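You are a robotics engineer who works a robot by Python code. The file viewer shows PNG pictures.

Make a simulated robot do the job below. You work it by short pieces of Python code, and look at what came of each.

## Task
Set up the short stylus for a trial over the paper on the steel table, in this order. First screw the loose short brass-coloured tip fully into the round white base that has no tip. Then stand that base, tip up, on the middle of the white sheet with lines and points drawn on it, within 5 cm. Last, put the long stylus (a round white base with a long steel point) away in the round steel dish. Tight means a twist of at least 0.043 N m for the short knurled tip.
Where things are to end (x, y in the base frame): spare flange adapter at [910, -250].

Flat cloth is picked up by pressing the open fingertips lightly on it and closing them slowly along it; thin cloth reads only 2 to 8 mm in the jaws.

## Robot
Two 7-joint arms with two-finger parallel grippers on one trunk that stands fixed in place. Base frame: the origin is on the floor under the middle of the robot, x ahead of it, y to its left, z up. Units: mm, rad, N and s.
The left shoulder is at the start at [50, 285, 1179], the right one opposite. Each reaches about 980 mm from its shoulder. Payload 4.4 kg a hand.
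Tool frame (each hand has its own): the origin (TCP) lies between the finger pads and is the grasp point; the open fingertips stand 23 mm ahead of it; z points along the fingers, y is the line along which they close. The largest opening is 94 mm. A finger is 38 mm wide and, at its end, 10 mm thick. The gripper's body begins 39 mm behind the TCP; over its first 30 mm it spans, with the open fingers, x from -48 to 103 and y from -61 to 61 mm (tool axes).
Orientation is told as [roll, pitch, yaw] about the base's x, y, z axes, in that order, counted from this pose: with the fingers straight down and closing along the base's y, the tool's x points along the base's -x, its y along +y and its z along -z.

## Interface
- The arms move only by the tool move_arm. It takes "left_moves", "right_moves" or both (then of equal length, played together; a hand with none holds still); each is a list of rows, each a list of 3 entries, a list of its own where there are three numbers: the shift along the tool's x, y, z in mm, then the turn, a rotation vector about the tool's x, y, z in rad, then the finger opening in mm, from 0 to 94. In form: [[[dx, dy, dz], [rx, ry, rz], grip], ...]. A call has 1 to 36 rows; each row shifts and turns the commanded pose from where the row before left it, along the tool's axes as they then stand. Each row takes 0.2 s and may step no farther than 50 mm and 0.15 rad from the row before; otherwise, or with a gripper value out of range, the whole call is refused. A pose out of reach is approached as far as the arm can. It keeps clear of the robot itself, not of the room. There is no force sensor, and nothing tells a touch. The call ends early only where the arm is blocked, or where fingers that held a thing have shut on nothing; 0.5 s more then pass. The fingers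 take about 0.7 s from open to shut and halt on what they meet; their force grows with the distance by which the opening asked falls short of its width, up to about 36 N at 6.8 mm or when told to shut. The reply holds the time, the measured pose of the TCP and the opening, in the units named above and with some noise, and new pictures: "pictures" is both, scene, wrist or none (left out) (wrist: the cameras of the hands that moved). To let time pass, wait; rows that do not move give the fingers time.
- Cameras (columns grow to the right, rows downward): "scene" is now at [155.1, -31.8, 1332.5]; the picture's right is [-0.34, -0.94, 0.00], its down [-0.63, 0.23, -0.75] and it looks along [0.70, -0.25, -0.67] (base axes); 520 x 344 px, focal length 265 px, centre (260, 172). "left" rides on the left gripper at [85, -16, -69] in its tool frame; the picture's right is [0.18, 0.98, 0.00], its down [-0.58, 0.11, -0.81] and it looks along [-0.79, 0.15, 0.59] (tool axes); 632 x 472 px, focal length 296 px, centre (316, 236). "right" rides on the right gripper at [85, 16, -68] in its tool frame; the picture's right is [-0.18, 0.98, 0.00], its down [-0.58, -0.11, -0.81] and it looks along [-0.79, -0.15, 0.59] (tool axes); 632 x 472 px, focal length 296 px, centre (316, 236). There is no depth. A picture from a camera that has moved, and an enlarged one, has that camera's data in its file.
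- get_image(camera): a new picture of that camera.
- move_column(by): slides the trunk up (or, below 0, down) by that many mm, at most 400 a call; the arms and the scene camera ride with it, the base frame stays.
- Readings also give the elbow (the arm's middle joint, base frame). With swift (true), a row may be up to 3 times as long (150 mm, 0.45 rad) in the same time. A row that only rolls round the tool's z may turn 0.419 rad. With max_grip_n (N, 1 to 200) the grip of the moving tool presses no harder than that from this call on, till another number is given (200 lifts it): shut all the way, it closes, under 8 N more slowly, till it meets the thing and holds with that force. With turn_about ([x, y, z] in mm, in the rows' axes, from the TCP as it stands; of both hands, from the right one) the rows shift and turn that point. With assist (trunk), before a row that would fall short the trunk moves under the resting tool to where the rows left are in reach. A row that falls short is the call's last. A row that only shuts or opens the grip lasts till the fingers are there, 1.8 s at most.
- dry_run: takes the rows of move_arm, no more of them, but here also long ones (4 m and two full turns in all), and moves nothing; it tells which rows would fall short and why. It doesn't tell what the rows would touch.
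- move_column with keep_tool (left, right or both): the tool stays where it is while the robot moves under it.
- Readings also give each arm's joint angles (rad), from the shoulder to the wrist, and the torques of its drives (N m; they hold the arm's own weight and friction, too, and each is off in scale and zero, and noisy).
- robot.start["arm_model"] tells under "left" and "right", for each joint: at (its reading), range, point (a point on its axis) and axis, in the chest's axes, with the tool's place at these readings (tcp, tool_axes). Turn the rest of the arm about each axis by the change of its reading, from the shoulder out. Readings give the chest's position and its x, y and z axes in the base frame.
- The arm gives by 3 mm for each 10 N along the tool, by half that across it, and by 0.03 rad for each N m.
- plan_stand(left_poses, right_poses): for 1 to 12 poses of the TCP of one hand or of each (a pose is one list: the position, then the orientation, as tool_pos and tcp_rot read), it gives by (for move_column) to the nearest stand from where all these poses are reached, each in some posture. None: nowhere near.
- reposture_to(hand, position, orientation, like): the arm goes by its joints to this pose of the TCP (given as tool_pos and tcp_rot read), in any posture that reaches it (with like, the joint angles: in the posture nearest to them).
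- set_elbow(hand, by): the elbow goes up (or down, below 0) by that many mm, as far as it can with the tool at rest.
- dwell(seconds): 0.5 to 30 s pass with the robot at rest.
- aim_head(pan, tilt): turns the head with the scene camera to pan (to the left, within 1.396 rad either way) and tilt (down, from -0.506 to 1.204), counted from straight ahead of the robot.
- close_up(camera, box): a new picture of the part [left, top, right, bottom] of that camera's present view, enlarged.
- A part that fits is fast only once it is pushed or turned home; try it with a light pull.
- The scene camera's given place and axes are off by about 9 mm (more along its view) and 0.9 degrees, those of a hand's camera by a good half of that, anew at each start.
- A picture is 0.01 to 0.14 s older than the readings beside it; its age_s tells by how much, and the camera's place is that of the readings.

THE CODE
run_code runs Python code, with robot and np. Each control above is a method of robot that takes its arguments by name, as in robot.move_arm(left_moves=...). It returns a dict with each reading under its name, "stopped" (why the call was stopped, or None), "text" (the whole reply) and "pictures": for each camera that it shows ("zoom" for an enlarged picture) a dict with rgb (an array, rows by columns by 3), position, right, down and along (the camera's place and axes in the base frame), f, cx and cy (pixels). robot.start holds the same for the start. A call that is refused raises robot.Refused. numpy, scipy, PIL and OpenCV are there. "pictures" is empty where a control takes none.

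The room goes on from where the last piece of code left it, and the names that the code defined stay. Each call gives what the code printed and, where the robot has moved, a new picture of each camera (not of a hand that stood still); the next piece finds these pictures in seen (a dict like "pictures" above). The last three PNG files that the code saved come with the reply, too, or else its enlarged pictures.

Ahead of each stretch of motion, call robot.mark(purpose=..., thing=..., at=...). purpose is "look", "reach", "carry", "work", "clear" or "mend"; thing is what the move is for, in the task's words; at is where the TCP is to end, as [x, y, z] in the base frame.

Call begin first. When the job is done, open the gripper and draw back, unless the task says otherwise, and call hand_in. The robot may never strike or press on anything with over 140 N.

Request:
begin()

```text
The code runs in /workdir/runs/start0.
t: 0.0
left_tool_pos: [507.1, -62.8, 889.8]
left_tcp_rot: [-0.001, 0.0, -0.001]
left_gripper_width: 93.7
left_joint angles: [0.803, 0.016, -1.004, 1.642, 0.744, -2.011, 1.196]
left_joint torques: [22.01, -5.83, 5.85, 8.45, 0.22, 0.07, -0.07]
left_elbow: [358.4, 271.8, 895.4]
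right_tool_pos: [278.1, -428.0, 897.9]
right_tcp_rot: [0.001, 0.0, 0.001]
right_gripper_width: 93.9
right_joint angles: [-0.194, 1.918, -0.447, 2.506, 1.234, -0.916, 1.004]
right_joint torques: [7.75, 14.36, 6.13, 3.15, 0.06, -0.13, -0.07]
right_elbow: [93.2, -682.5, 1307.3]
trunk travel left (down, up): [-259.0, 305.0]
chest position: [0.5, 0.7, 1178.2]
chest axes: [[1.0, 0.0, 0.0], [0.0, 1.0, 0.0], [0.0, 0.0, 1.0]]
head pan, tilt: [-0.347, 0.728]
at 0 s; pictures: scene, right, left
```

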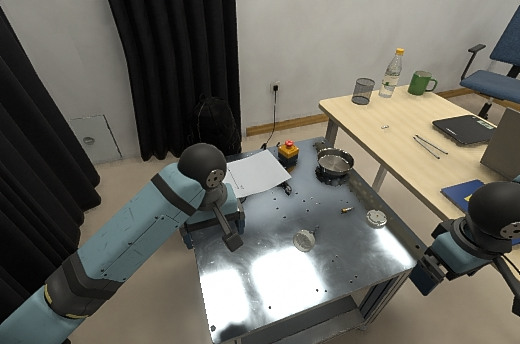

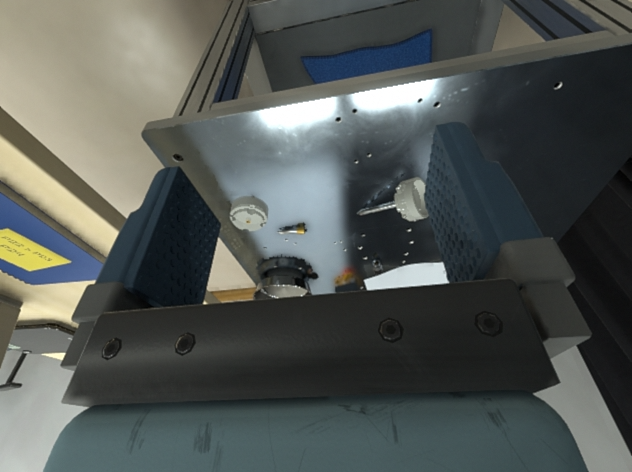

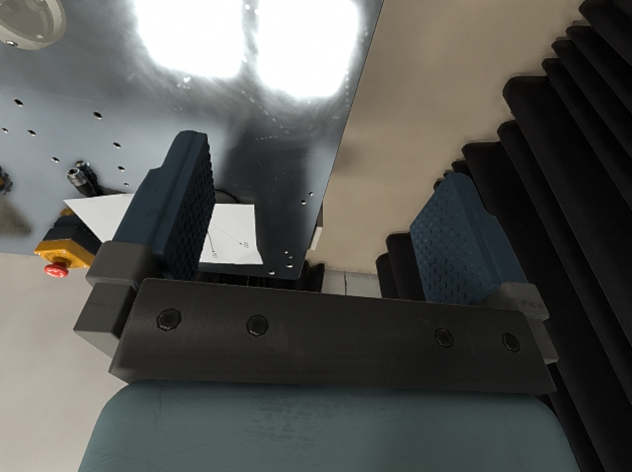

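```python
from PIL import Image
import json
print(robot.start.keys())
for k,v in robot.start['pictures'].items():
    print(k,{a:b for a,b in v.items() if a!='rgb'})
print(robot.start['arm_model'])
def cu(cam,box,name):
    r=robot.close_up(camera=cam,box=box)
    p=r['pictures']['zoom']
    Image.fromarray(p['rgb']).save(name)
    print(name,p['rgb'].shape,{a:b for a,b in p.items() if a!='rgb'})
    return p
z1=cu('scene',[270,130,410,270],'a.png')
z2=cu('scene',[200,120,320,220],'b.png')
z3=cu('right',[210,150,450,310],'c.png')
```

```text
dict_keys(['stopped', 'text', 't', 'left_tool_pos', 'left_tcp_rot', 'left_gripper_width', 'left_joint angles', 'left_joint torques', 'left_elbow', 'right_tool_pos', 'right_tcp_rot', 'right_gripper_width', 'right_joint angles', 'right_joint torques', 'right_elbow', 'trunk travel left (down, up)', 'chest position', 'chest axes', 'head pan, tilt', 'pictures', 'arm_model'])
scene {'position': array([ 155.1,  -31.8, 1332.5]), 'right': array([-0.341 , -0.9401,  0.    ]), 'down': array([-0.6254,  0.2268, -0.7466]), 'along': array([ 0.7019, -0.2546, -0.6653]), 'f': 265.4, 'cx': 260.0, 'cy': 172.0, 'age_s': 0.025}
right {'position': array([ 192.5, -413.3,  966.5]), 'right': array([ 1.823e-01,  9.833e-01, -4.000e-04]), 'down': array([ 0.5808, -0.1074,  0.8069]), 'along': array([ 0.7933, -0.1474, -0.5908]), 'f': 295.6, 'cx': 316.0, 'cy': 236.0, 'age_s': 0.019}
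left {'position': array([421.8, -78.4, 958.8]), 'right': array([-1.84e-01,  9.83e-01, -8.00e-04]), 'down': array([0.5815, 0.1094, 0.8062]), 'along': array([ 0.7924,  0.1479, -0.5917]), 'f': 295.6, 'cx': 316.0, 'cy': 236.0, 'age_s': 0.027}
{'left': {'at': [0.8025, 0.01588, -1.00374, 1.64148, 0.74403, -2.0101, 1.19625], 'range': [[-1.15192, 2.96706], [-0.40143, 2.56563], [-2.56563, 2.56563], [0.03491, 2.51327], [-2.86234, 2.86234], [-2.00713, 2.00713], [-3.00197, 3.00197]], 'point': [[50.0, 209.4, 0.0], [50.0, 285.0, 0.0], [140.6, 287.0, -87.5], [359.6, 274.8, -284.3], [416.9, 166.1, -243.2], [507.0, -63.0, -127.6], [507.0, -63.0, -182.6]], 'axis': [[0.0, -1.0, 0.0], [0.6949, 0.0, 0.7191], [-0.719, -0.0159, 0.6948], [-0.58, -0.5371, -0.6125], [-0.3312, 0.8424, -0.4251], [-0.9308, -0.3655, 0.0007], [0.0007, 0.0001, 1.0]], 'slides': [False, False, False, False, False, False, False], 'tcp': [506.9, -63.0, -289.6], 'tool_axes': [[-1.0, 0.0003, 0.0007], [0.0003, 1.0, -0.0001], [-0.0007, -0.0001, -1.0]]}, 'right': {'at': [-0.19373, 1.91759, -0.44733, 2.50612, 1.23308, -0.917, 1.00269], 'range': [[-1.15192, 2.96706], [-0.40143, 2.56563], [-2.56563, 2.56563], [0.03491, 2.51327], [-2.86234, 2.86234], [-2.00713, 2.00713], [-3.00197, 3.00197]], 'point': [[50.0, -209.4, 0.0], [50.0, -285.0, 0.0], [58.2, -403.5, 42.0], [93.6, -682.9, 128.7], [161.9, -610.7, 45.5], [277.8, -428.6, -120.0], [277.8, -428.6, -175.0]], 'axis': [[0.0, -1.0, 0.0], [-0.9813, 0.0, 0.1925], [0.0654, -0.9404, 0.3336], [0.5877, 0.3065, 0.7488], [0.426, 0.6696, -0.6084], [0.8437, -0.5368, 0.0], [-0.0001, -0.0002, -1.0]], 'slides': [False, False, False, False, False, False, False], 'tcp': [277.7, -428.6, -282.0], 'tool_axes': [[-1.0, -0.0015, 0.0001], [-0.0015, 1.0, -0.0002], [-0.0001, -0.0002, -1.0]]}}
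a.png (344, 520, 3) {'position': array([ 155.1,  -31.8, 1332.5]), 'right': array([-0.341 , -0.9401,  0.    ]), 'down': array([-0.6254,  0.2268, -0.7466]), 'along': array([ 0.7019, -0.2546, -0.6653]), 'f': 652.2, 'cx': 63.4, 'cy': 103.2, 'age_s': 0.025}
b.png (344, 520, 3) {'position': array([ 155.1,  -31.8, 1332.5]), 'right': array([-0.341 , -0.9401,  0.    ]), 'down': array([-0.6254,  0.2268, -0.7466]), 'along': array([ 0.7019, -0.2546, -0.6653]), 'f': 913.1, 'cx': 260.0, 'cy': 178.9, 'age_s': 0.025}
c.png (472, 632, 3) {'position': array([ 192.5, -413.3,  966.5]), 'right': array([ 1.823e-01,  9.833e-01, -4.000e-04]), 'down': array([ 0.5808, -0.1074,  0.8069]), 'along': array([ 0.7933, -0.1474, -0.5908]), 'f': 778.5, 'cx': 279.1, 'cy': 251.8, 'age_s': 0.019}
at 0 s; pictures: a.png, b.png, c.png
```

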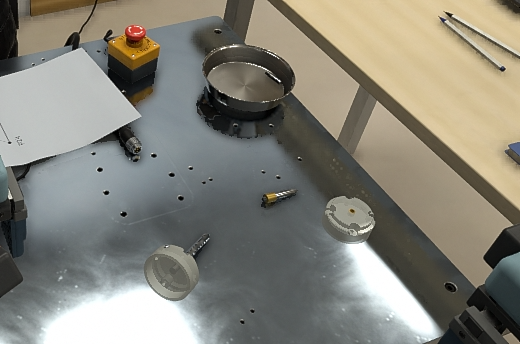

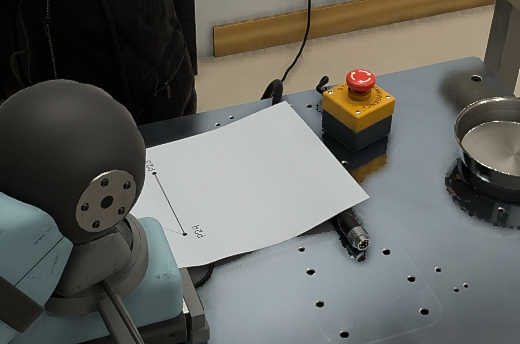

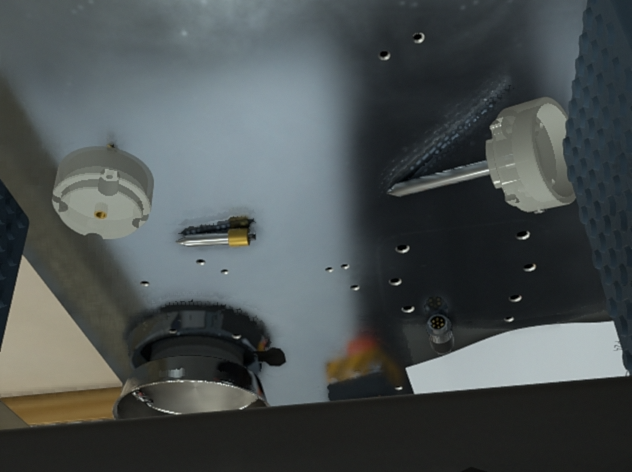

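```python
z4=cu('scene',[330,190,400,236],'a.png')
z5=cu('right',[220,180,325,259],'b.png')
z6=cu('right',[345,160,450,239],'c.png')
```

```text
a.png (344, 520, 3) {'position': array([ 155.1,  -31.8, 1332.5]), 'right': array([-0.341 , -0.9401,  0.    ]), 'down': array([-0.6254,  0.2268, -0.7466]), 'along': array([ 0.7019, -0.2546, -0.6653]), 'f': 1971.8, 'cx': -520.0, 'cy': -132.6, 'age_s': 0.025}
b.png (472, 632, 3) {'position': array([ 192.5, -413.3,  966.5]), 'right': array([ 1.823e-01,  9.833e-01, -4.000e-04]), 'down': array([ 0.5808, -0.1074,  0.8069]), 'along': array([ 0.7933, -0.1474, -0.5908]), 'f': 1766.3, 'cx': 575.9, 'cy': 334.6, 'age_s': 0.019}
c.png (472, 632, 3) {'position': array([ 192.5, -413.3,  966.5]), 'right': array([ 1.823e-01,  9.833e-01, -4.000e-04]), 'down': array([ 0.5808, -0.1074,  0.8069]), 'along': array([ 0.7933, -0.1474, -0.5908]), 'f': 1766.3, 'cx': -170.9, 'cy': 454.1, 'age_s': 0.019}
at 0 s; pictures: a.png, b.png, c.png
```

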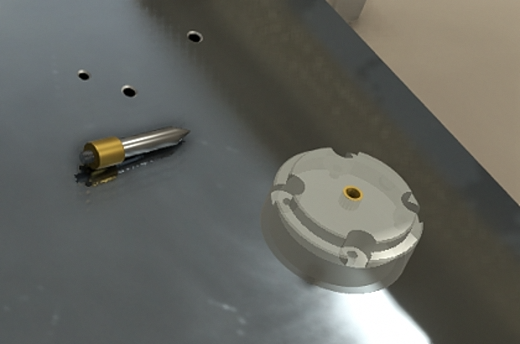

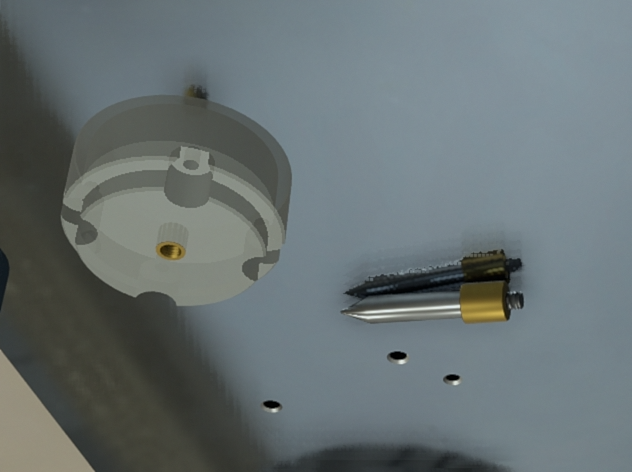

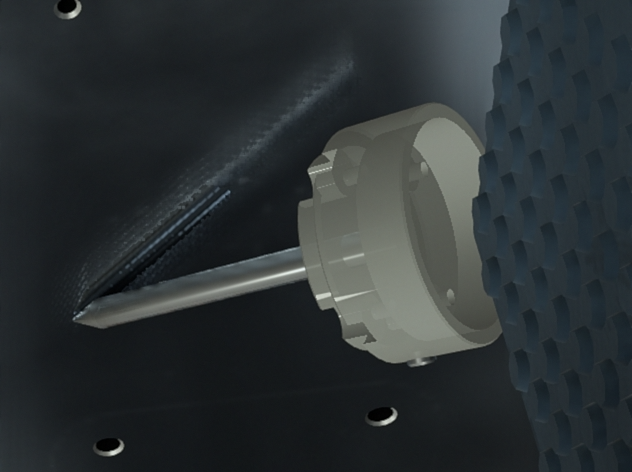

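```python
def ray(p,u,v):
    d=p['along']+p['right']*(u-p['cx'])/p['f']+p['down']*(v-p['cy'])/p['f']
    return np.array(p['position'],float),d/np.linalg.norm(d)
def tri(*obs):
    A=np.zeros((3,3));b=np.zeros(3);rs=[]
    for p,u,v in obs:
        o,d=ray(p,u,v);M=np.eye(3)-np.outer(d,d);A+=M;b+=M@o;rs.append((o,M))
    x=np.linalg.solve(A,b)
    return x.round(1),[round(float(np.linalg.norm(M@(x-o))),1) for o,M in rs]
def onz(p,u,v,z):
    o,d=ray(p,u,v);return (o+d*(z-o[2])/d[2]).round(1)
def proj(p,x):
    q=np.array(x,float)-p['position'];w=q@p['along']
    return np.array([p['cx']+p['f']*(q@p['right'])/w,p['cy']+p['f']*(q@p['down'])/w])
print('insert',tri((z4,352,193),(z5,170,250)))
print('tip point',tri((z4,189,131),(z5,341,311)))
print('tip thread',tri((z4,84,159),(z5,523,300)))
print('tip collar',tri((z4,105,153),(z5,484,302)))
print('h1',tri((z4,128,91),(z5,397,357)))
print('h2',tri((z4,84,75),(z5,452,379)))
print('h3',tri((z4,194,36),(z5,272,406)))
print('h4',tri((z1,252,311),(z3,384,55)))
print('h5',tri((z1,242,322),(z3,419,38)))
print('h6',tri((z1,180,198),(z3,403,248)))
print('h7',tri((z1,123,213),(z3,523,235)))
z7=cu('scene',[280,212,340,252],'a.png')
z8=cu('scene',[300,140,370,190],'b.png')
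z9=cu('left',[40,140,290,290],'c.png')
```

```text
insert (array([ 548. , -589.7,  649.8]), [8.2, 8.2])
tip point (array([ 623.2, -565.5,  618.9]), [7.9, 7.9])
tip thread (array([ 623.5, -506. ,  622.4]), [7.6, 7.6])
tip collar (array([ 624.5, -518.8,  620.6]), [7.8, 7.8])
h1 (array([ 658.9, -556.8,  613.2]), [7.9, 7.9])
h2 (array([ 675. , -541.8,  613.5]), [7.6, 7.6])
h3 (array([ 675.9, -606.3,  616.6]), [7.5, 7.5])
h4 (array([ 487.6, -403.6,  605.9]), [8.2, 8.2])
h5 (array([ 478.8, -383.6,  606.2]), [8.2, 8.2])
h6 (array([ 676.6, -403.3,  608.1]), [7.1, 7.1])
h7 (array([ 680.4, -314.3,  606.1]), [6.1, 6.1])
a.png (344, 520, 3) {'position': array([ 155.1,  -31.8, 1332.5]), 'right': array([-0.341 , -0.9401,  0.    ]), 'down': array([-0.6254,  0.2268, -0.7466]), 'along': array([ 0.7019, -0.2546, -0.6653]), 'f': 2282.7, 'cx': -170.0, 'cy': -344.0, 'age_s': 0.025}
b.png (344, 520, 3) {'position': array([ 155.1,  -31.8, 1332.5]), 'right': array([-0.341 , -0.9401,  0.    ]), 'down': array([-0.6254,  0.2268, -0.7466]), 'along': array([ 0.7019, -0.2546, -0.6653]), 'f': 1826.1, 'cx': -256.0, 'cy': 220.2, 'age_s': 0.025}
c.png (472, 632, 3) {'position': array([421.8, -78.4, 958.8]), 'right': array([-1.84e-01,  9.83e-01, -8.00e-04]), 'down': array([0.5815, 0.1094, 0.8062]), 'along': array([ 0.7924,  0.1479, -0.5917]), 'f': 747.3, 'cx': 697.7, 'cy': 289.1, 'age_s': 0.027}
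at 0 s; pictures: a.png, b.png, c.png
```

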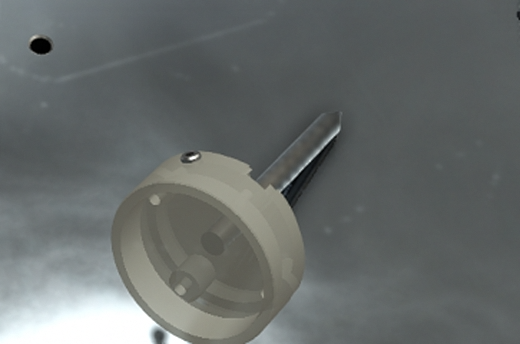

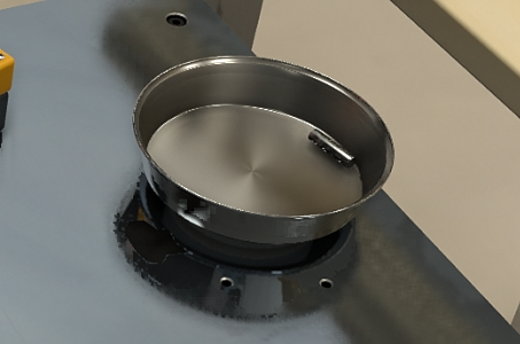

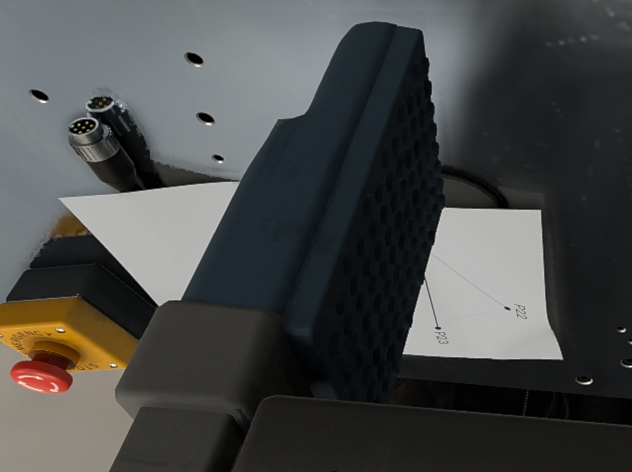

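```python
S=robot.start['pictures']
print('paper far-right',onz(z2,285,101,610),'near-right',tri((z2,369,198),(z9,60,198)))
print('paper near-left',onz(z9,541,210,610),'far-left',onz(z9,563,359,610))
print('P23',tri((z2,155,173),(z9,438,328)),'P24',onz(z2,185,234,610),'P22',onz(z9,507,308,610))
print('plug',tri((z2,364,244),(z9,84,126)),tri((z3,437,323),(z9,84,126)))
print('dish',onz(z8,254,173,640))
print('long point',tri((z7,341,112),(z6,74,319)))
za=cu('scene',[255,180,345,240],'a.png')
zb=cu('left',[0,70,150,182],'b.png')
zc=cu('right',[320,225,440,300],'c.png')
```

```text
paper far-right [1050.9 -391.7  610. ] near-right (array([ 808.9, -393.3,  650.8]), [4.2, 4.2])
paper near-left [ 818.3 -114.4  610. ] far-left [1016.5  -91.3  610. ]
P23 (array([ 936.3, -187.2,  640. ]), [0.3, 0.3]) P24 [ 859.1 -198.3  610. ] P22 [ 943.4 -139.6  610. ]
plug (array([ 760.5, -366.4,  635.3]), [4.4, 4.4]) (array([ 787.7, -384.4,  616.7]), [1.3, 1.3])
dish [ 822.8 -592.5  640. ]
long point (array([ 605.5, -410.5,  610.5]), [7.4, 7.4])
a.png (344, 520, 3) {'position': array([ 155.1,  -31.8, 1332.5]), 'right': array([-0.341 , -0.9401,  0.    ]), 'down': array([-0.6254,  0.2268, -0.7466]), 'along': array([ 0.7019, -0.2546, -0.6653]), 'f': 1521.8, 'cx': 30.7, 'cy': -45.9, 'age_s': 0.025}
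b.png (472, 632, 3) {'position': array([421.8, -78.4, 958.8]), 'right': array([-1.84e-01,  9.83e-01, -8.00e-04]), 'down': array([0.5815, 0.1094, 0.8062]), 'along': array([ 0.7924,  0.1479, -0.5917]), 'f': 1245.6, 'cx': 1331.4, 'cy': 699.5, 'age_s': 0.027}
c.png (472, 632, 3) {'position': array([ 192.5, -413.3,  966.5]), 'right': array([ 1.823e-01,  9.833e-01, -4.000e-04]), 'down': array([ 0.5808, -0.1074,  0.8069]), 'along': array([ 0.7933, -0.1474, -0.5908]), 'f': 1557.0, 'cx': -21.1, 'cy': 96.4, 'age_s': 0.019}
at 0 s; pictures: a.png, b.png, c.png
```

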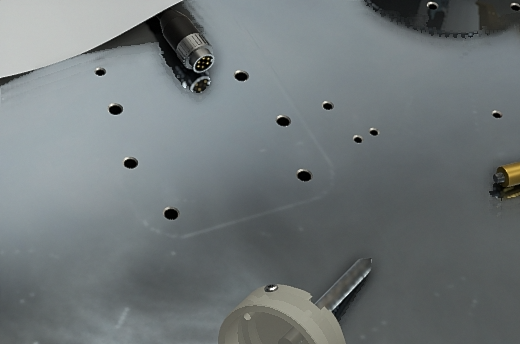

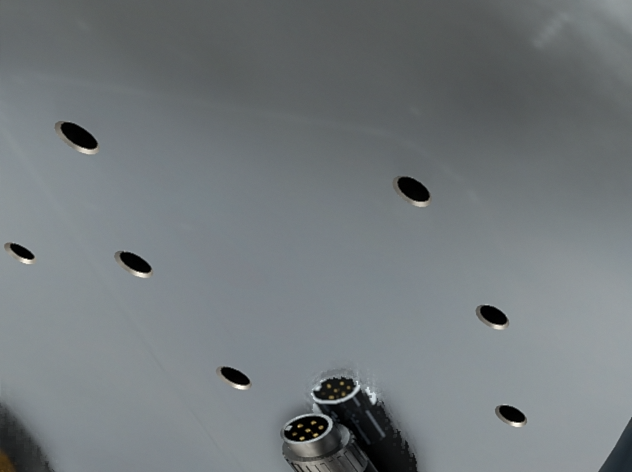

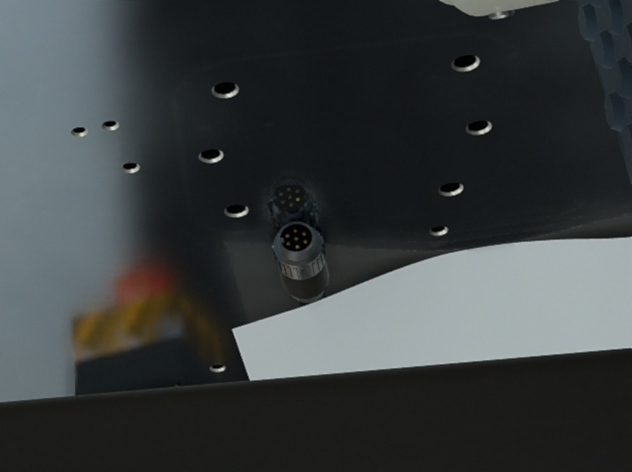

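```python
zd=cu('scene',[195,265,315,344],'a.png')
ze=cu('right',[400,40,590,150],'b.png')
zf=cu('right',[125,105,225,180],'c.png')
```

```text
a.png (344, 520, 3) {'position': array([ 155.1,  -31.8, 1332.5]), 'right': array([-0.341 , -0.9401,  0.    ]), 'down': array([-0.6254,  0.2268, -0.7466]), 'along': array([ 0.7019, -0.2546, -0.6653]), 'f': 1150.2, 'cx': 281.7, 'cy': -401.3, 'age_s': 0.025}
b.png (472, 632, 3) {'position': array([ 192.5, -413.3,  966.5]), 'right': array([ 1.823e-01,  9.833e-01, -4.000e-04]), 'down': array([ 0.5808, -0.1074,  0.8069]), 'along': array([ 0.7933, -0.1474, -0.5908]), 'f': 983.4, 'cx': -279.4, 'cy': 705.0, 'age_s': 0.019}
c.png (472, 632, 3) {'position': array([ 192.5, -413.3,  966.5]), 'right': array([ 1.823e-01,  9.833e-01, -4.000e-04]), 'down': array([ 0.5808, -0.1074,  0.8069]), 'along': array([ 0.7933, -0.1474, -0.5908]), 'f': 1860.5, 'cx': 1203.4, 'cy': 824.4, 'age_s': 0.019}
at 0 s; pictures: a.png, b.png, c.png
```

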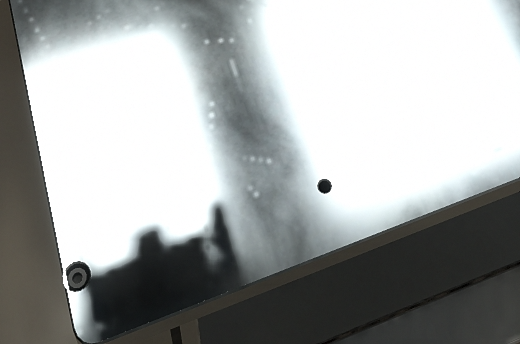

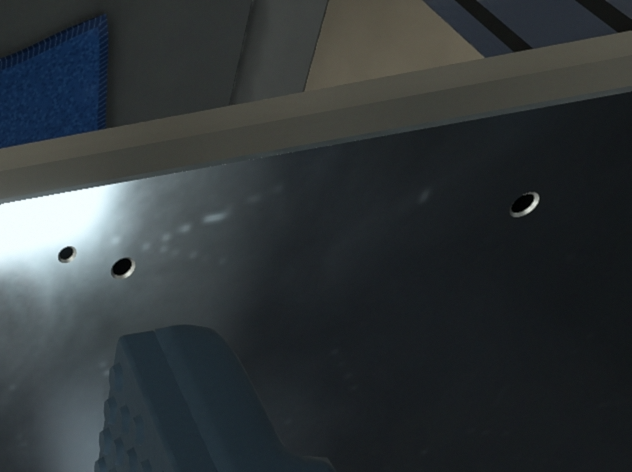

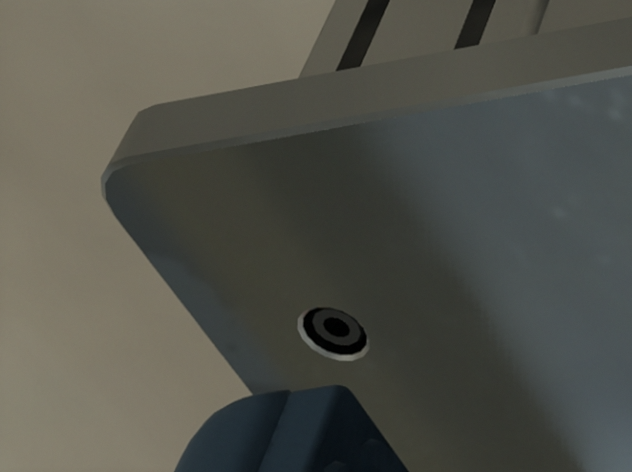

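```python
from scipy.optimize import least_squares
from scipy.spatial.transform import Rotation as Rot
np.set_printoptions(suppress=True,precision=3,linewidth=150)
for p in (z1,z2,z4,z7,z8,za,zd,S['scene']): p['cam']='scene'
for p in (z3,z5,z6,zc,ze,zf,S['right']): p['cam']='right'
for p in (z9,zb,S['left']): p['cam']='left'
def cu(cam,box,name=None):
    r=robot.close_up(camera=cam,box=[int(round(b)) for b in box])
    p=r['pictures']['zoom'];p['cam']=cam
    if name: Image.fromarray(p['rgb']).save(name)
    return p
OBS={ # name:(on table?, [(pic,u,v)])
'A':(1,[(za,304,175),(zb,77,137),(zc,225,90)]),
'B':(1,[(za,283,121),(zb,133,263),(zc,211,156)]),
'C':(1,[(za,241,76),(zb,234,377),(zc,236,211)]),
'D':(1,[(za,171,213),(zb,412,191),(zc,465,63)]),
'E':(1,[(za,130,162),(zb,492,317),(zc,479,127)]),
'F':(1,[(za,115,109),(zb,511,415),(zc,451,189)]),
'G':(1,[(za,100,72),(z9,219,159),(zc,439,231)]),
'H':(1,[(za,327,105),(zb,19,252),(zc,131,168)]),
'I':(1,[(za,357,139),(zc,110,125)]),
'J':(1,[(za,374,131),(zc,79,131)]),
'h1':(1,[(z4,128,91),(z5,397,357)]),
'h2':(1,[(z4,84,75),(z5,452,379)]),
'h3':(1,[(z4,194,36),(z5,272,406)]),
'h4':(1,[(z1,252,311),(z3,384,55)]),
'h5':(1,[(z1,242,322),(z3,419,38)]),
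'k1':(1,[(zd,324,186),(ze,524,204)]),
'k2':(1,[(z1,451,288),(zf,333,333)]),
'ins':(0,[(z4,352,193),(z5,170,250)]),
'pt':(0,[(z4,189,131),(z5,341,311)]),
'lpt':(0,[(z7,341,112),(z6,74,319)]),
'plug':(0,[(za,203,62),(zb,306,429),(zc,296,238)]),
'pc':(0,[(z2,369,198),(z9,60,198),(zc,232,329)]),
'P23':(0,[(z2,155,173),(z9,438,328)]),
}
CAL={c:np.zeros(6) for c in ('scene','right','left')}
def corr(p,cal=None):
    c=(cal or CAL)[p['cam']]
    M=np.array([p['right'],p['down'],p['along']]).T
    U,_,Vt=np.linalg.svd(M);M=U@Vt
    M2=M@Rot.from_rotvec(c[3:]).as_matrix()
    q={k:p[k] for k in ('f','cx','cy','cam')}
    q.update(position=p['position']+M@c[:3],right=M2[:,0],down=M2[:,1],along=M2[:,2])
    return q
def BA(verbose=True):
    global CAL,ZT,PTS
    names=list(OBS);cams=['scene','right','left']
    x0=np.concatenate([CAL[c] for c in cams]+[[615]]+[tri(*[(corr(p),u,v) for p,u,v in OBS[n][1]])[0] for n in names])
    def res(x,rep=False):
        cal={c:x[6*i:6*i+6] for i,c in enumerate(cams)};r=[]
        for c in cams:
            k=1 if c=='scene' else .55
            r+=list(cal[c][:3]/(k*np.array([5,5,8])))+list(cal[c][3:]/(k*.01))
        cache={}
        for i,n in enumerate(names):
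            X=x[19+3*i:22+3*i]
            if OBS[n][0]: r.append((X[2]-x[18])/.1)
            es=[]
            for p,u,v in OBS[n][1]:
                if id(p) not in cache: cache[id(p)]=corr(p,cal)
                e=proj(cache[id(p)],X)-[u+.5,v+.5]
                dist=np.linalg.norm(X-p['position'])
                sg=np.sqrt(.7**2+(p['f']*.0006)**2+(p['f']*.15/dist)**2)
                r+=list(e/sg);es.append((e/sg).round(1))
            if rep: print(n,X.round(1),*es)
        return np.array(r)
    s=least_squares(res,x0,x_scale='jac')
    x=s.x;CAL={c:x[6*i:6*i+6] for i,c in enumerate(cams)};ZT=x[18]
    PTS={n:x[19+3*i:22+3*i] for i,n in enumerate(names)}
    sd=np.sqrt(np.diag(np.linalg.inv(s.jac.T@s.jac)))
    if verbose: res(x,True)
    print(CAL,ZT,'sd',sd[:19],'cost',s.cost)
BA()
def T(*obs): return tri(*[(corr(p),u+.5,v+.5) for p,u,v in obs])
def Z(p,u,v,z): return onz(corr(p),u+.5,v+.5,z)
zg=cu('scene',[400,170,520,310],'a.png')
zh=cu('scene',[160,135,270,260],'b.png')
zi=cu('right',[235,240,335,315],'c.png')
```

```text
A [ 681.4 -404.6  615.2] [-0.3 -0.1] [-0.2 -0.1] [0.2 0.1]
B [ 725.8 -412.8  615.2] [-0.  -0.1] [0.1 0.1] [-0.1 -0.4]
C [ 770.7 -404.7  615.2] [-0.1 -0. ] [-0.3  0.4] [ 0.3 -0.4]
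D [ 681.4 -315.1  615.2] [-0.4 -0.4] [-0.1 -0.4] [0.2 0.5]
E [ 725.9 -307.   615.2] [-0.2  0.2] [ 0.3 -0.4] [-0.4  0.7]
F [ 770.4 -315.1  615.2] [-0.1  0.1] [0.1 0. ] [-0.2 -0. ]
G [ 804.7 -318.1  615.2] [-0.5 -0.3] [-0.4 -0.2] [ 0.2 -0. ]
H [ 728.3 -446.   615.2] [0.4 0.6] [0.5 0.3] [-0.8 -0.6]
I [ 696.6 -450.5  615.2] [ 0.5 -0.1] [0.3 0.2]
J [ 698.7 -463.3  615.2] [-0.1  0.6] [-0.1  0.5]
h1 [ 669.4 -560.9  615.2] [1.  0.1] [0.6 0.4]
h2 [ 685.8 -545.6  615.2] [0.1 0.2] [0.1 0.2]
h3 [ 690.5 -613.2  615.2] [0.  0.4] [0.  0.4]
h4 [ 490.3 -404.4  615.2] [-0.2 -0.6] [-0.  -0.4]
h5 [ 481.7 -384.4  615.2] [-0.7 -0.7] [-0.3 -0.6]
k1 [ 420.1 -159.1  615.2] [-0.1 -0.2] [-0.  -0.1]
k2 [ 434.9 -663.3  615.2] [ 0.2 -1.2] [ 0.1 -0.4]
ins [ 562.6 -598.5  645.8] [ 0.2 -0.2] [ 0.1 -0.1]
pt [ 635.6 -570.9  618.5] [-0.   0.1] [-0.  0.]
lpt [ 610.4 -411.4  616.8] [-0.2  0.6] [-0.2  0.4]
plug [ 780.2 -381.   626.1] [0.4 0.8] [0.1 0.3] [-0.1  0.2]
pc [ 835.4 -412.   637.8] [-0.  -0.7] [-0.2  0.1] [ 0.2 -0.6]
P23 [ 980.4 -199.1  614.9] [-0.3  0. ] [-0.2 -0.1]
{'scene': array([-3.728, -8.022,  3.779,  0.005,  0.005, -0.012]), 'right': array([ 0.91 , -1.99 , -2.28 , -0.006,  0.004,  0.004]), 'left': array([-1.509, -0.83 , -1.035, -0.001, -0.002, -0.006])} 615.1861889368085 sd [3.594 3.448 4.581 0.004 0.004 0.004 2.562 2.256 3.1   0.003 0.004 0.003 2.323 2.26  3.411 0.004 0.004 0.004 4.656] cost 12.284216072992676
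at 0 s; pictures: a.png, b.png, c.png
```

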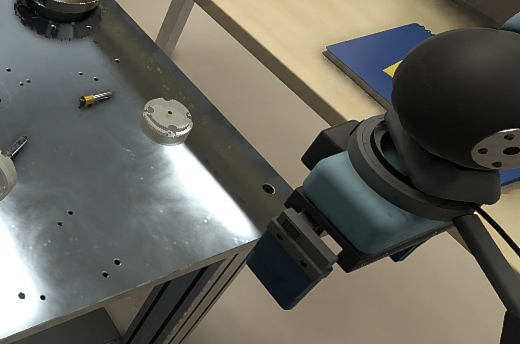

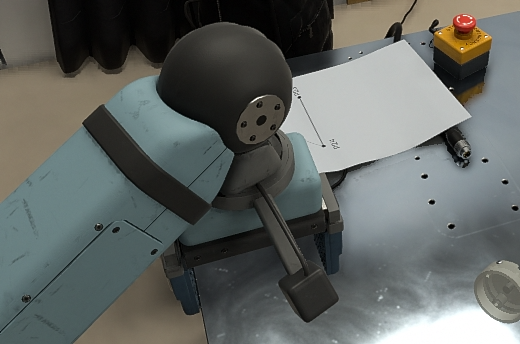

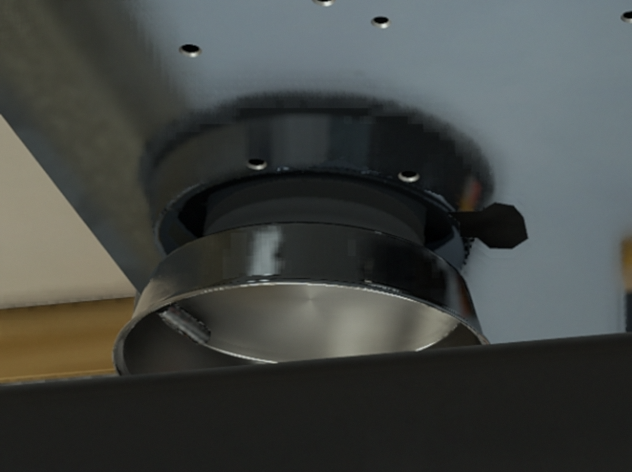

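```python
print('dish floor centre',T((z8,254,173),(zi,310,298)))
def fitcirc(obs,x0,normal=None):
    def res(x):
        n=np.array([0,0,1.]) if normal is None else np.array([np.cos(x[4])*np.cos(x[5]),np.sin(x[4])*np.cos(x[5]),np.sin(x[5])])
        a=np.cross(n,[1,0.1,0.2]);a/=np.linalg.norm(a);b=np.cross(n,a)
        t=np.linspace(0,2*np.pi,1441)
        P=x[:3]+x[3]*(np.outer(np.cos(t),a)+np.outer(np.sin(t),b));r=[]
        for p,pts in obs:
            q=corr(p);Q=P-q['position'];w=Q@q['along']
            uv=np.c_[q['cx']+q['f']*(Q@q['right'])/w,q['cy']+q['f']*(Q@q['down'])/w]
            for pt in pts:
                pt=np.array(pt)+.5
                i=np.argmin(np.linalg.norm(uv[:-1]-pt,axis=1));tg=uv[i+1]-uv[i];tg/=np.linalg.norm(tg)
                d=pt-uv[i];r.append(tg[0]*d[1]-tg[1]*d[0])
        return r
    s=least_squares(res,x0);return s.x.round(2),np.abs(s.fun).max().round(1)
print('rim',fitcirc([(z8,[(132,115),(230,56),(395,160),(290,217),(175,182),(340,83),(160,72),(360,203)]),(zi,[(114,350),(300,280),(200,295),(420,302),(488,342)])],[850,-610,660,70]))
print('floor',fitcirc([(z8,[(147,150),(180,115),(230,104),(290,116),(361,185)]),(zi,[(215,351),(275,362),(440,340)])],[850,-610,635,60]))
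print('base top',fitcirc([(z4,[(297,170),(325,148),(385,162),(407,188),(395,236),(325,222)]),(z5,[(80,250),(110,285),(210,302),(245,285),(262,235),(230,205),(120,193),(90,210)])],[562,-598,645,28]))
print('long base bottom outer',fitcirc([(z7,[(111,230),(130,193),(170,183),(230,210),(268,265),(270,310),(140,300),(180,338)]),(z6,[(403,160),(412,215),(440,300),(470,340),(430,103),(465,125)])],[560,-320,645,33,-1,-.3],1))
print('long shaft',T((z7,268,187),(z6,300,263)))
print('thread end',T((z4,84,159),(z5,522,300)),'collar bottom',T((z4,91,157),(z5,507,301)),'collar mid',T((z4,105,153),(z5,484,302)))
print('paper',Z(z2,285,101,ZT),Z(z9,541,210,ZT),Z(z9,563,359,ZT),PTS['pc'])
print('table corners',Z(zd,80,343,ZT),Z(zf,100,170,ZT),Z(z1,222,16,ZT))
print('estop',T((z2,361,76),(z9,41,378)))
print('wood edge', Z(S['scene'],319,101,740),Z(S['scene'],440,210,740),Z(S['right'],0,165,740),Z(S['right'],100,250,740))
t1=cu('right',[272,205,312,250],'a.png')
t2=cu('right',[400,110,560,300],'b.png')
t3=cu('scene',[205,215,265,260],'c.png')
```

```text
dish floor centre (array([ 855.7, -616.3,  628.4]), [0.3, 0.3])
rim (array([ 857.71, -615.87,  658.76,   76.69]), np.float64(3.3))
floor (array([ 858.89, -617.54,  628.16,   64.11]), np.float64(1.8))
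base top (array([ 560.93, -597.35,  646.84,   26.46]), np.float64(4.7))
long base bottom outer (array([ 537.72, -317.55,  631.41,   55.84,   -1.43,    0.04]), np.float64(17.7))
long shaft (array([ 567.8, -351.4,  646.3]), [3.9, 3.9])
thread end (array([ 633.2, -509.4,  624.4]), [0.0, 0.0]) collar bottom (array([ 634.3, -514.5,  623. ]), [0.2, 0.2]) collar mid (array([ 634.5, -522.2,  622.4]), [0.0, 0.0])
paper [1064.6 -398.5  615.2] [ 813.9 -116.5  615.2] [1010.5  -93.2  615.2] [ 835.376 -411.973  637.828]
table corners [387.9  -3.8 615.2] [ 385.6 -688.4  615.2] [1071.9 -699.5  615.2]
estop (array([ 989.2, -468.3,  688.9]), [1.1, 1.1])
wood edge [1193.  -715.9  740. ] [ 463.5 -710.7  740. ] [ 324.2 -748.5  740. ] [ 475.  -768.3  740. ]
at 0 s; pictures: a.png, b.png, c.png
```

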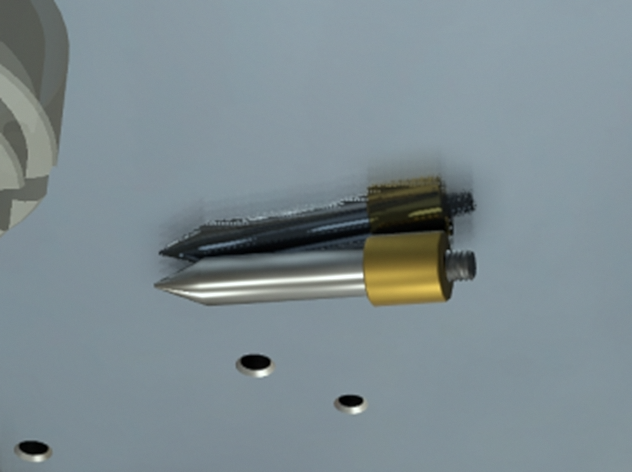

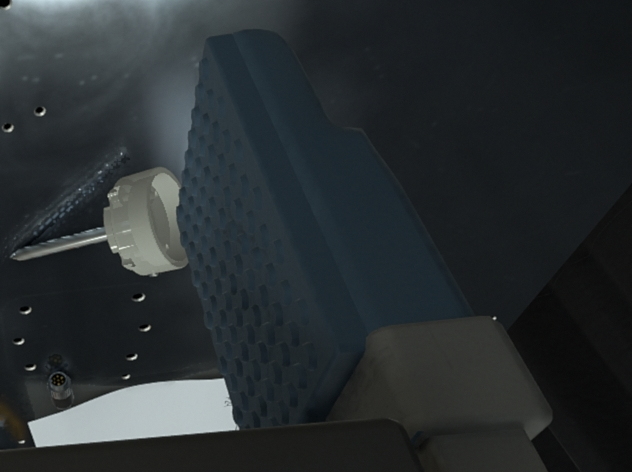

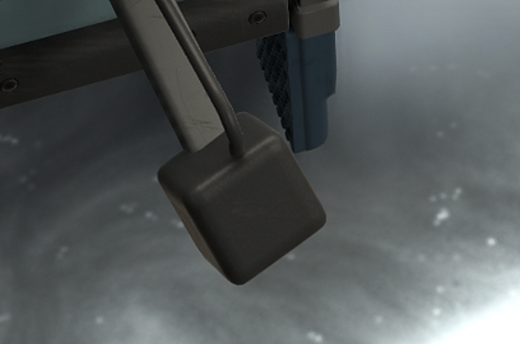

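```python
R0=np.diag([-1.,1,-1])
def rpy2R(r): return Rot.from_euler('xyz',r).as_matrix()@R0
def R2rpy(R): return Rot.from_matrix(R@R0).as_euler('xyz')
def Rz(a): return Rot.from_rotvec([0,0,a]).as_matrix()
def Rhead(psi,tilt):
    # fingers point to heading psi (deg), tilted from straight down by tilt (deg); camera on the upper side
    p,t=np.radians([psi,tilt]);h=np.array([np.cos(p),np.sin(p),0]);up=np.array([0,0,1.])
    z=h*np.sin(t)-up*np.cos(t);x=h*np.cos(t)+up*np.sin(t)
    return np.array([x,np.cross(z,x),z]).T
AM=robot.start['arm_model']
def FK(q,hand='right',cz=1178.2):
    m=AM[hand];R=np.eye(3);t=np.zeros(3);pts=[]
    for i in range(7):
        a=np.array(m['axis'][i]);a=a/np.linalg.norm(a);p=np.array(m['point'][i])
        pts.append(R@p+t+[0.5,.7,cz])
        Ri=Rot.from_rotvec(a*(q[i]-m['at'][i])).as_matrix()
        t=t+R@(p-Ri@p);R=R@Ri
    return R@np.array(m['tcp'])+t+[0.5,.7,cz],R@np.array(m['tool_axes']).T,pts
def IK(p,R,q0,hand='right',cz=1178.2):
    rg=np.array(AM[hand]['range']);q0=np.clip(q0,rg[:,0]+1e-3,rg[:,1]-1e-3)
    def res(q):
        a,b,_=FK(q,hand,cz)
        return np.r_[a-p,300*Rot.from_matrix(b@R.T).as_rotvec(),.5*(q-q0),.3*((q-rg.mean(1))/(rg[:,1]-rg[:,0])*2)**3]
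    s=least_squares(res,q0,bounds=(rg[:,0],rg[:,1]));return s.x,np.linalg.norm(s.fun[:6])
q=np.array(robot.start['right_joint angles'])
cz=1178-150
for nm,p,R in [('pick',[635,-550,639],rpy2R([0,0,np.pi/2])),('mid',[590,-590,740],Rhead(-45,45)),('ins-30',[547,-590,688],Rhead(-30,90)),('ins0',[545,-598,688],Rhead(0,90)),('ins45',[550,-610,688],Rhead(45,90)),('ins-45',[550,-586,688],Rhead(-45,90)),('ins-90',[562,-580,688],Rhead(-90,90)),('ins-120',[571,-583,688],Rhead(-120,90)),('top',[562,-598,677],Rhead(-90,0)),('paper',[915,-252,665],Rhead(0,50)),('dish',[845,-610,700],Rhead(-25,85))]:
    q,e=IK(np.array(p,float),R,q,cz=cz);print(nm,q.round(2),round(e,2),FK(q,cz=cz)[2][3].round())
r=robot.get_image(camera='right');print(r['text'])
w1=cu('right',[0,90,160,290],'a.png')
w2=cu('scene',[380,140,520,260],'b.png')
```

```text
pick [-1.15  2.57  0.04  1.41  2.65 -0.54 -1.67] 33.89 [ 381. -512. 1153.]
mid [-0.97  2.21  0.22  1.81  0.68 -0.84 -0.99] 0.0 [ 269. -620. 1156.]
ins-30 [-1.15  2.27 -0.    1.9  -0.29 -1.45 -0.32] 47.05 [ 305. -607. 1119.]
ins0 [-1.15  2.06 -0.    1.77 -1.01 -1.21 -0.19] 27.15 [ 240. -655. 1090.]
ins45 [-1.15  2.03 -0.    1.47 -1.97 -1.25  0.4 ] 46.19 [ 228. -661. 1085.]
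ins-45 [-1.15  2.42 -0.    1.91  0.11 -1.53 -0.27] 59.0 [ 347. -561. 1138.]
ins-90 [-1.15  2.57  0.13  1.76  1.01 -1.64 -0.33] 94.81 [ 382. -511. 1154.]
ins-120 [-1.15  2.57  0.18  1.6   1.48 -1.76 -0.35] 126.38 [ 382. -510. 1154.]
top [-1.15  2.12  0.42  1.49  1.94 -0.83 -1.37] 0.0 [ 264. -639. 1103.]
paper [-1.15  2.57  0.54  1.53  0.64 -0.33 -1.32] 212.37 [ 384. -504. 1158.]
dish [-1.15  2.57  0.07  1.39 -0.06 -0.77 -0.26] 132.73 [ 381. -512. 1153.]
taken
at 0 s; pictures: a.png, b.png
```

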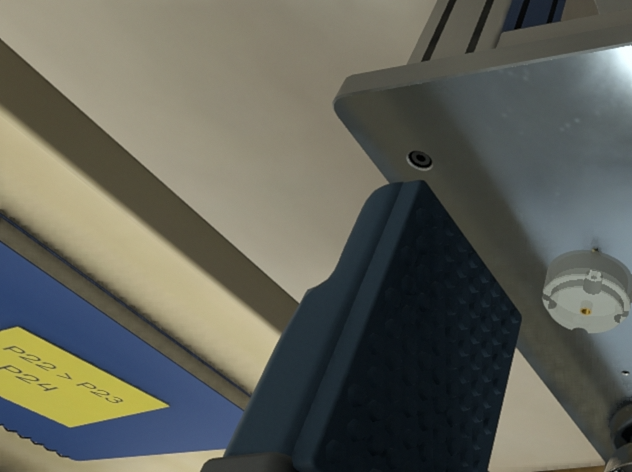

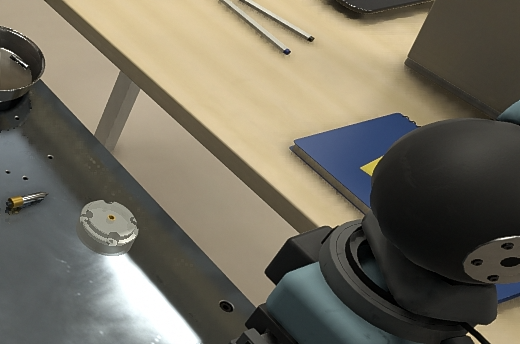

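```python
q=np.array([1.0,0.8,-1.0,1.3,0.8,-1.3,-0.5])
for cz in (1178-150,1178-200):
  q=np.array([1.0,0.8,-1.0,1.3,0.8,-1.3,-0.5])
  for nm,p,R in [('pre',[540,-530,760],Rhead(-140,0)),('pick',[635,-550,639],rpy2R([0,0,np.pi/2])),('mid',[590,-590,740],Rhead(-45,45)),('ins-30',[547,-590,688],Rhead(-30,90)),('ins0',[545,-598,688],Rhead(0,90)),('ins45',[550,-610,688],Rhead(45,90)),('ins-45',[550,-586,688],Rhead(-45,90)),('ins-90',[562,-580,688],Rhead(-90,90)),('ins-120',[571,-583,688],Rhead(-120,90)),('top',[562,-598,677],Rhead(-90,0)),('paper',[915,-252,665],Rhead(0,50)),('dish',[845,-610,700],Rhead(-25,85))]:
    q,e=IK(np.array(p,float),R,q,cz=cz);print(nm,q.round(2),round(e,2),FK(q,cz=cz)[2][3].round())
# wooden table edge height from two views
for z in (680,700,720,740,760):
    print(z,Z(w2,215,117,z),Z(w2,300,207,z),Z(w1,0,100,z),Z(w1,270,332,z))
def rows_between(p0,Ra,p1,Rb,g0,g1,n=None,vs=35,vr=.12,ease=True):
    p0=np.array(p0,float);p1=np.array(p1,float)
    rv=Rot.from_matrix(Ra.T@Rb).as_rotvec()
    if n is None: n=max(1,int(np.ceil(max(np.linalg.norm(p1-p0)/vs,np.linalg.norm(rv)/vr))))
    s=np.arange(1,n+1)/n
    return [(p0+(p1-p0)*a,Ra@Rot.from_rotvec(rv*a).as_matrix(),g0+(g1-g0)*a) for a in s]
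def torows(p,R,poses):
    rows=[]
    for p1,R1,g in poses:
        rows.append([(R.T@(p1-p)).tolist(),Rot.from_matrix(R.T@R1).as_rotvec().tolist(),float(g)]);p,R=p1,R1
    return rows
p=np.array(robot.start['right_tool_pos']);R=rpy2R(robot.start['right_tcp_rot'])
print(robot.dry_run(right_moves=torows(p,R,rows_between(p,R,[635,-550,789],Rhead(-90,0),94,40)))['text'])
```

```text
pre [ 0.87  1.26 -0.98  1.75  1.36 -1.53 -0.27] 0.0 [ 169. -679.  944.]
pick [ 0.92  0.99 -1.12  1.28  1.27 -1.37 -1.33] 0.0 [ 251. -626.  886.]
mid [ 0.92  1.29 -1.22  1.81  0.52 -1.22 -1.59] 0.0 [ 161. -683.  952.]
ins-30 [ 0.67  1.3  -1.4   1.8  -0.7  -1.23 -0.91] 0.0 [ 136. -683.  926.]
ins0 [ 0.67  1.41 -1.46  1.71 -1.3  -0.82 -0.41] 0.0 [ 107. -696.  961.]
ins45 [ 0.99  1.34 -1.76  1.3  -2.51 -1.07  0.67] 0.0 [ 145. -689.  962.]
ins-45 [ 0.93  1.21 -1.67  1.78 -0.47 -1.52 -0.95] 0.0 [ 183. -670.  927.]
ins-90 [ 0.46  0.79 -0.74  1.5  -0.61 -2.01 -1.4 ] 0.0 [ 199. -572.  760.]
ins-120 [ 0.48  0.29 -0.03  1.16 -1.33 -2.01 -1.65] 0.0 [ 254. -403.  679.]
top [ 0.57  0.12  0.67  1.49 -0.29 -2.01 -2.33] 0.0 [ 289. -347.  687.]
paper [ 0.9   0.01 -0.16  0.69  0.02 -0.72 -3.  ] 0.0 [ 392. -286.  783.]
dish [ 0.71  0.22  0.35  0.84 -0.34 -0.1  -2.88] 0.0 [ 331. -383.  731.]
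pre [ 0.95  1.27 -0.95  1.77  1.41 -1.62 -0.26] 0.0 [ 169. -681.  907.]
pick [ 0.97  1.03 -1.1   1.35  1.29 -1.45 -1.31] 0.0 [ 247. -635.  855.]
mid [ 0.98  1.32 -1.19  1.85  0.59 -1.28 -1.66] 0.0 [ 156. -687.  917.]
ins-30 [ 0.72  1.37 -1.38  1.9  -0.63 -1.21 -0.98] 0.0 [ 122. -692.  902.]
ins0 [ 0.7   1.49 -1.41  1.8  -1.24 -0.76 -0.46] 0.0 [  88. -701.  939.]
ins45 [ 0.98  1.42 -1.64  1.4  -2.59 -0.99  0.76] 0.0 [ 118. -697.  931.]
ins-45 [ 0.96  1.28 -1.61  1.88 -0.43 -1.51 -1.04] 0.0 [ 165. -681.  897.]
ins-90 [ 0.43  0.79 -0.62  1.59 -0.69 -2.01 -1.55] 0.0 [ 193. -573.  708.]
ins-120 [ 0.49  0.29 -0.01  1.26 -1.39 -2.01 -1.78] 0.0 [ 257. -406.  633.]
top [ 0.77 -0.01  0.87  1.54 -0.63 -2.01 -2.57] 0.0 [ 351. -294.  685.]
paper [ 0.91  0.02 -0.17  0.81  0.04 -0.84 -3.  ] 0.0 [ 394. -291.  735.]
dish [ 0.7   0.27  0.24  0.96 -0.32 -0.23 -2.78] 0.0 [ 324. -403.  682.]
680 [ 633.4 -801.   680. ] [ 484.5 -781.5  680. ] [ 321.3 -790.1  680. ] [ 504.6 -797.   680. ]
700 [ 619.1 -777.5  700. ] [ 474.7 -758.7  700. ] [ 312.1 -763.7  700. ] [ 482.6 -770.1  700. ]
720 [ 604.8 -754.1  720. ] [ 465.  -735.8  720. ] [ 302.9 -737.2  720. ] [ 460.6 -743.2  720. ]
740 [ 590.5 -730.6  740. ] [ 455.2 -712.9  740. ] [ 293.7 -710.8  740. ] [ 438.6 -716.3  740. ]
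760 [ 576.1 -707.1  760. ] [ 445.4 -690.   760. ] [ 284.5 -684.4  760. ] [ 416.6 -689.4  760. ]
right hand would fall short: row 13, 14 (row 13: joint 1, 2 at its end (1 is at the shoulder); short by 15.0 mm and 0.07 rad; another posture of the arm reaches the last pose; with assist the robot looks for a place from which the rows are in reach)
at 0 s; pictures: scene
```

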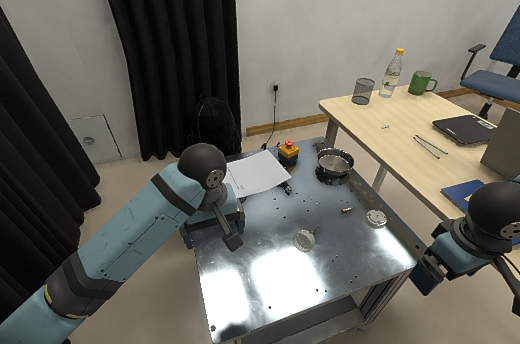

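```python
Rp=rpy2R([0,0,.62]);pp=np.array([520,-540,910.])
ql,e=IK(pp,Rp,np.array([.95,1.05,-.85,1.75,1.25,-1.65,-.2]));print(ql,e,FK(ql)[2][3])
robot.mark(purpose='reach',thing='short brass-coloured tip',at=[635,-550,639])
r=robot.reposture_to(hand='right',position=pp.tolist(),orientation=[0,0,.62],like=ql.tolist())
print(r['text'])
```

```text
[ 0.789  1.306 -0.907  1.788  1.368 -1.514 -0.198] 0.00034640783510495716 [ 147.874 -685.56  1098.837]
t: 2.8
left_tool_pos: [507.2, -62.9, 889.6]
left_tcp_rot: [-0.001, 0.002, -0.001]
left_gripper_width: 93.7
left_joint angles: [0.801, 0.016, -1.004, 1.641, 0.744, -2.009, 1.196]
left_joint torques: [21.31, -6.53, 6.24, 7.57, 0.28, -0.06, -0.03]
left_elbow: [356.7, 277.1, 894.9]
right_tool_pos: [520.6, -540.0, 909.7]
right_tcp_rot: [0.001, 0.003, 0.619]
right_gripper_width: 93.9
right_joint angles: [0.763, 1.295, -0.876, 1.785, 1.356, -1.525, -0.197]
right_joint torques: [15.52, 13.66, 12.14, 2.82, -0.07, -0.17, -0.05]
right_elbow: [145.0, -684.7, 1093.3]
trunk travel left (down, up): [-259.0, 305.0]
chest position: [-0.3, -1.2, 1180.0]
chest axes: [[1.0, 0.0, -0.0002], [0.0, 1.0, 0.0001], [0.0002, -0.0001, 1.0]]
head pan, tilt: [-0.347, 0.728]
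at 3 s; pictures: scene, right
```

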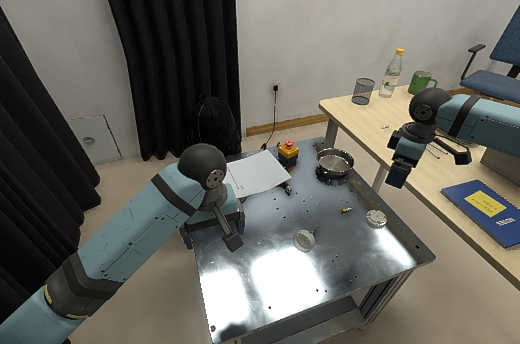

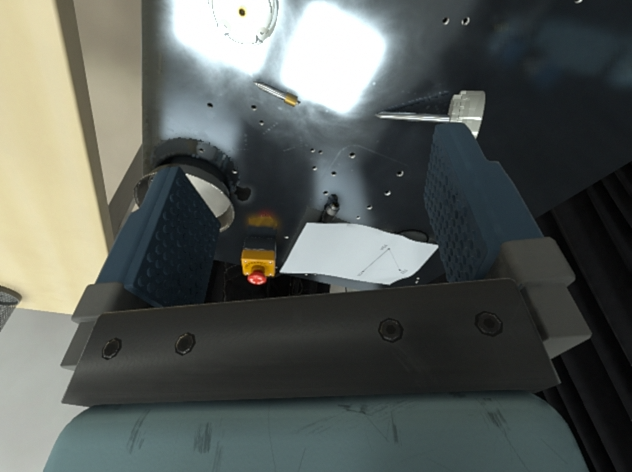

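```python
a1=cu('right',[170,0,350,135],'a.png')
a2=cu('right',[290,130,420,227],'b.png')
a3=cu('right',[365,70,495,167],'c.png')
for p in (a1,a2,a3): print(p['position'],p['along'],p['right'])
for n in PTS:
    for nm,p in (('a1',a1),('a2',a2),('a3',a3)):
        uv=proj(corr(p),PTS[n])
        if 0<uv[0]<632 and 0<uv[1]<472: print(n,nm,uv.round())
```

```text
[ 441.2 -577.4  978.8] [ 0.731  0.335 -0.595] [-0.418  0.908 -0.003]
[ 441.2 -577.4  978.8] [ 0.731  0.335 -0.595] [-0.418  0.908 -0.003]
[ 441.2 -577.4  978.8] [ 0.731  0.335 -0.595] [-0.418  0.908 -0.003]
A a2 [300. 133.]
B a2 [211. 221.]
C a2 [173. 314.]
D a2 [531. 222.]
E a2 [472. 314.]
F a2 [385. 382.]
G a2 [331. 433.]
H a2 [118. 195.]
I a2 [147. 119.]
J a2 [107. 109.]
h1 a1 [293. 387.]
h2 a1 [320. 437.]
h3 a1 [141. 380.]
ins a1 [248.  62.]
pt a1 [289. 298.]
lpt a3 [ 45. 231.]
plug a2 [221. 371.]
pc a2 [ 82. 460.]
at 3 s; pictures: a.png, b.png, c.png
```

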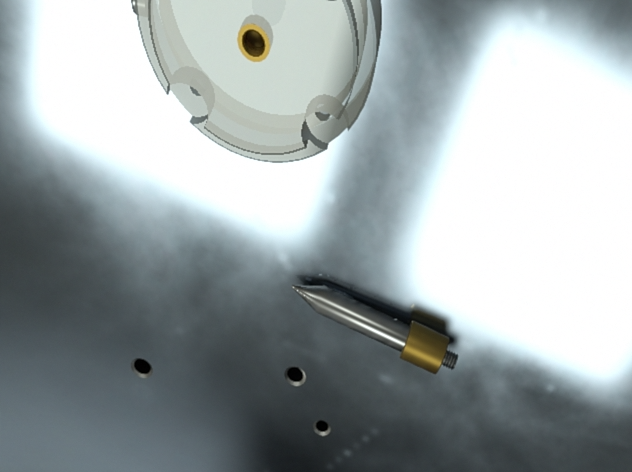

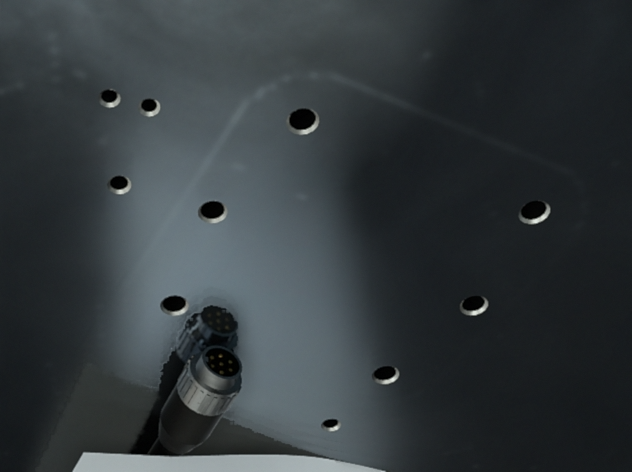

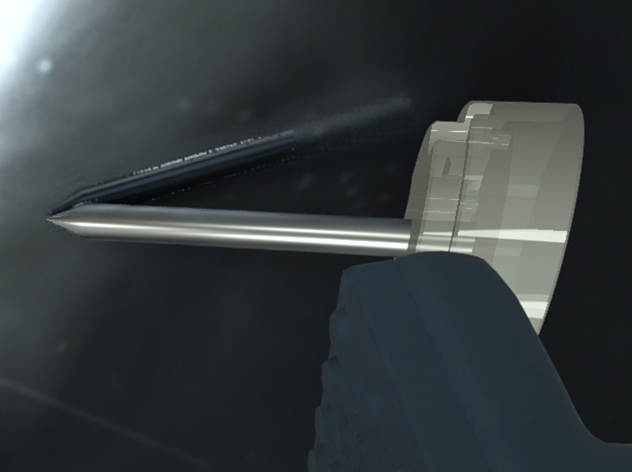

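```python
a4=cu('right',[270,180,450,315],'a.png')
a5=cu('right',[420,0,600,135],'b.png')
a6=cu('scene',[370,80,500,200],'c.png')
```

```text
at 3 s; pictures: a.png, b.png, c.png
```

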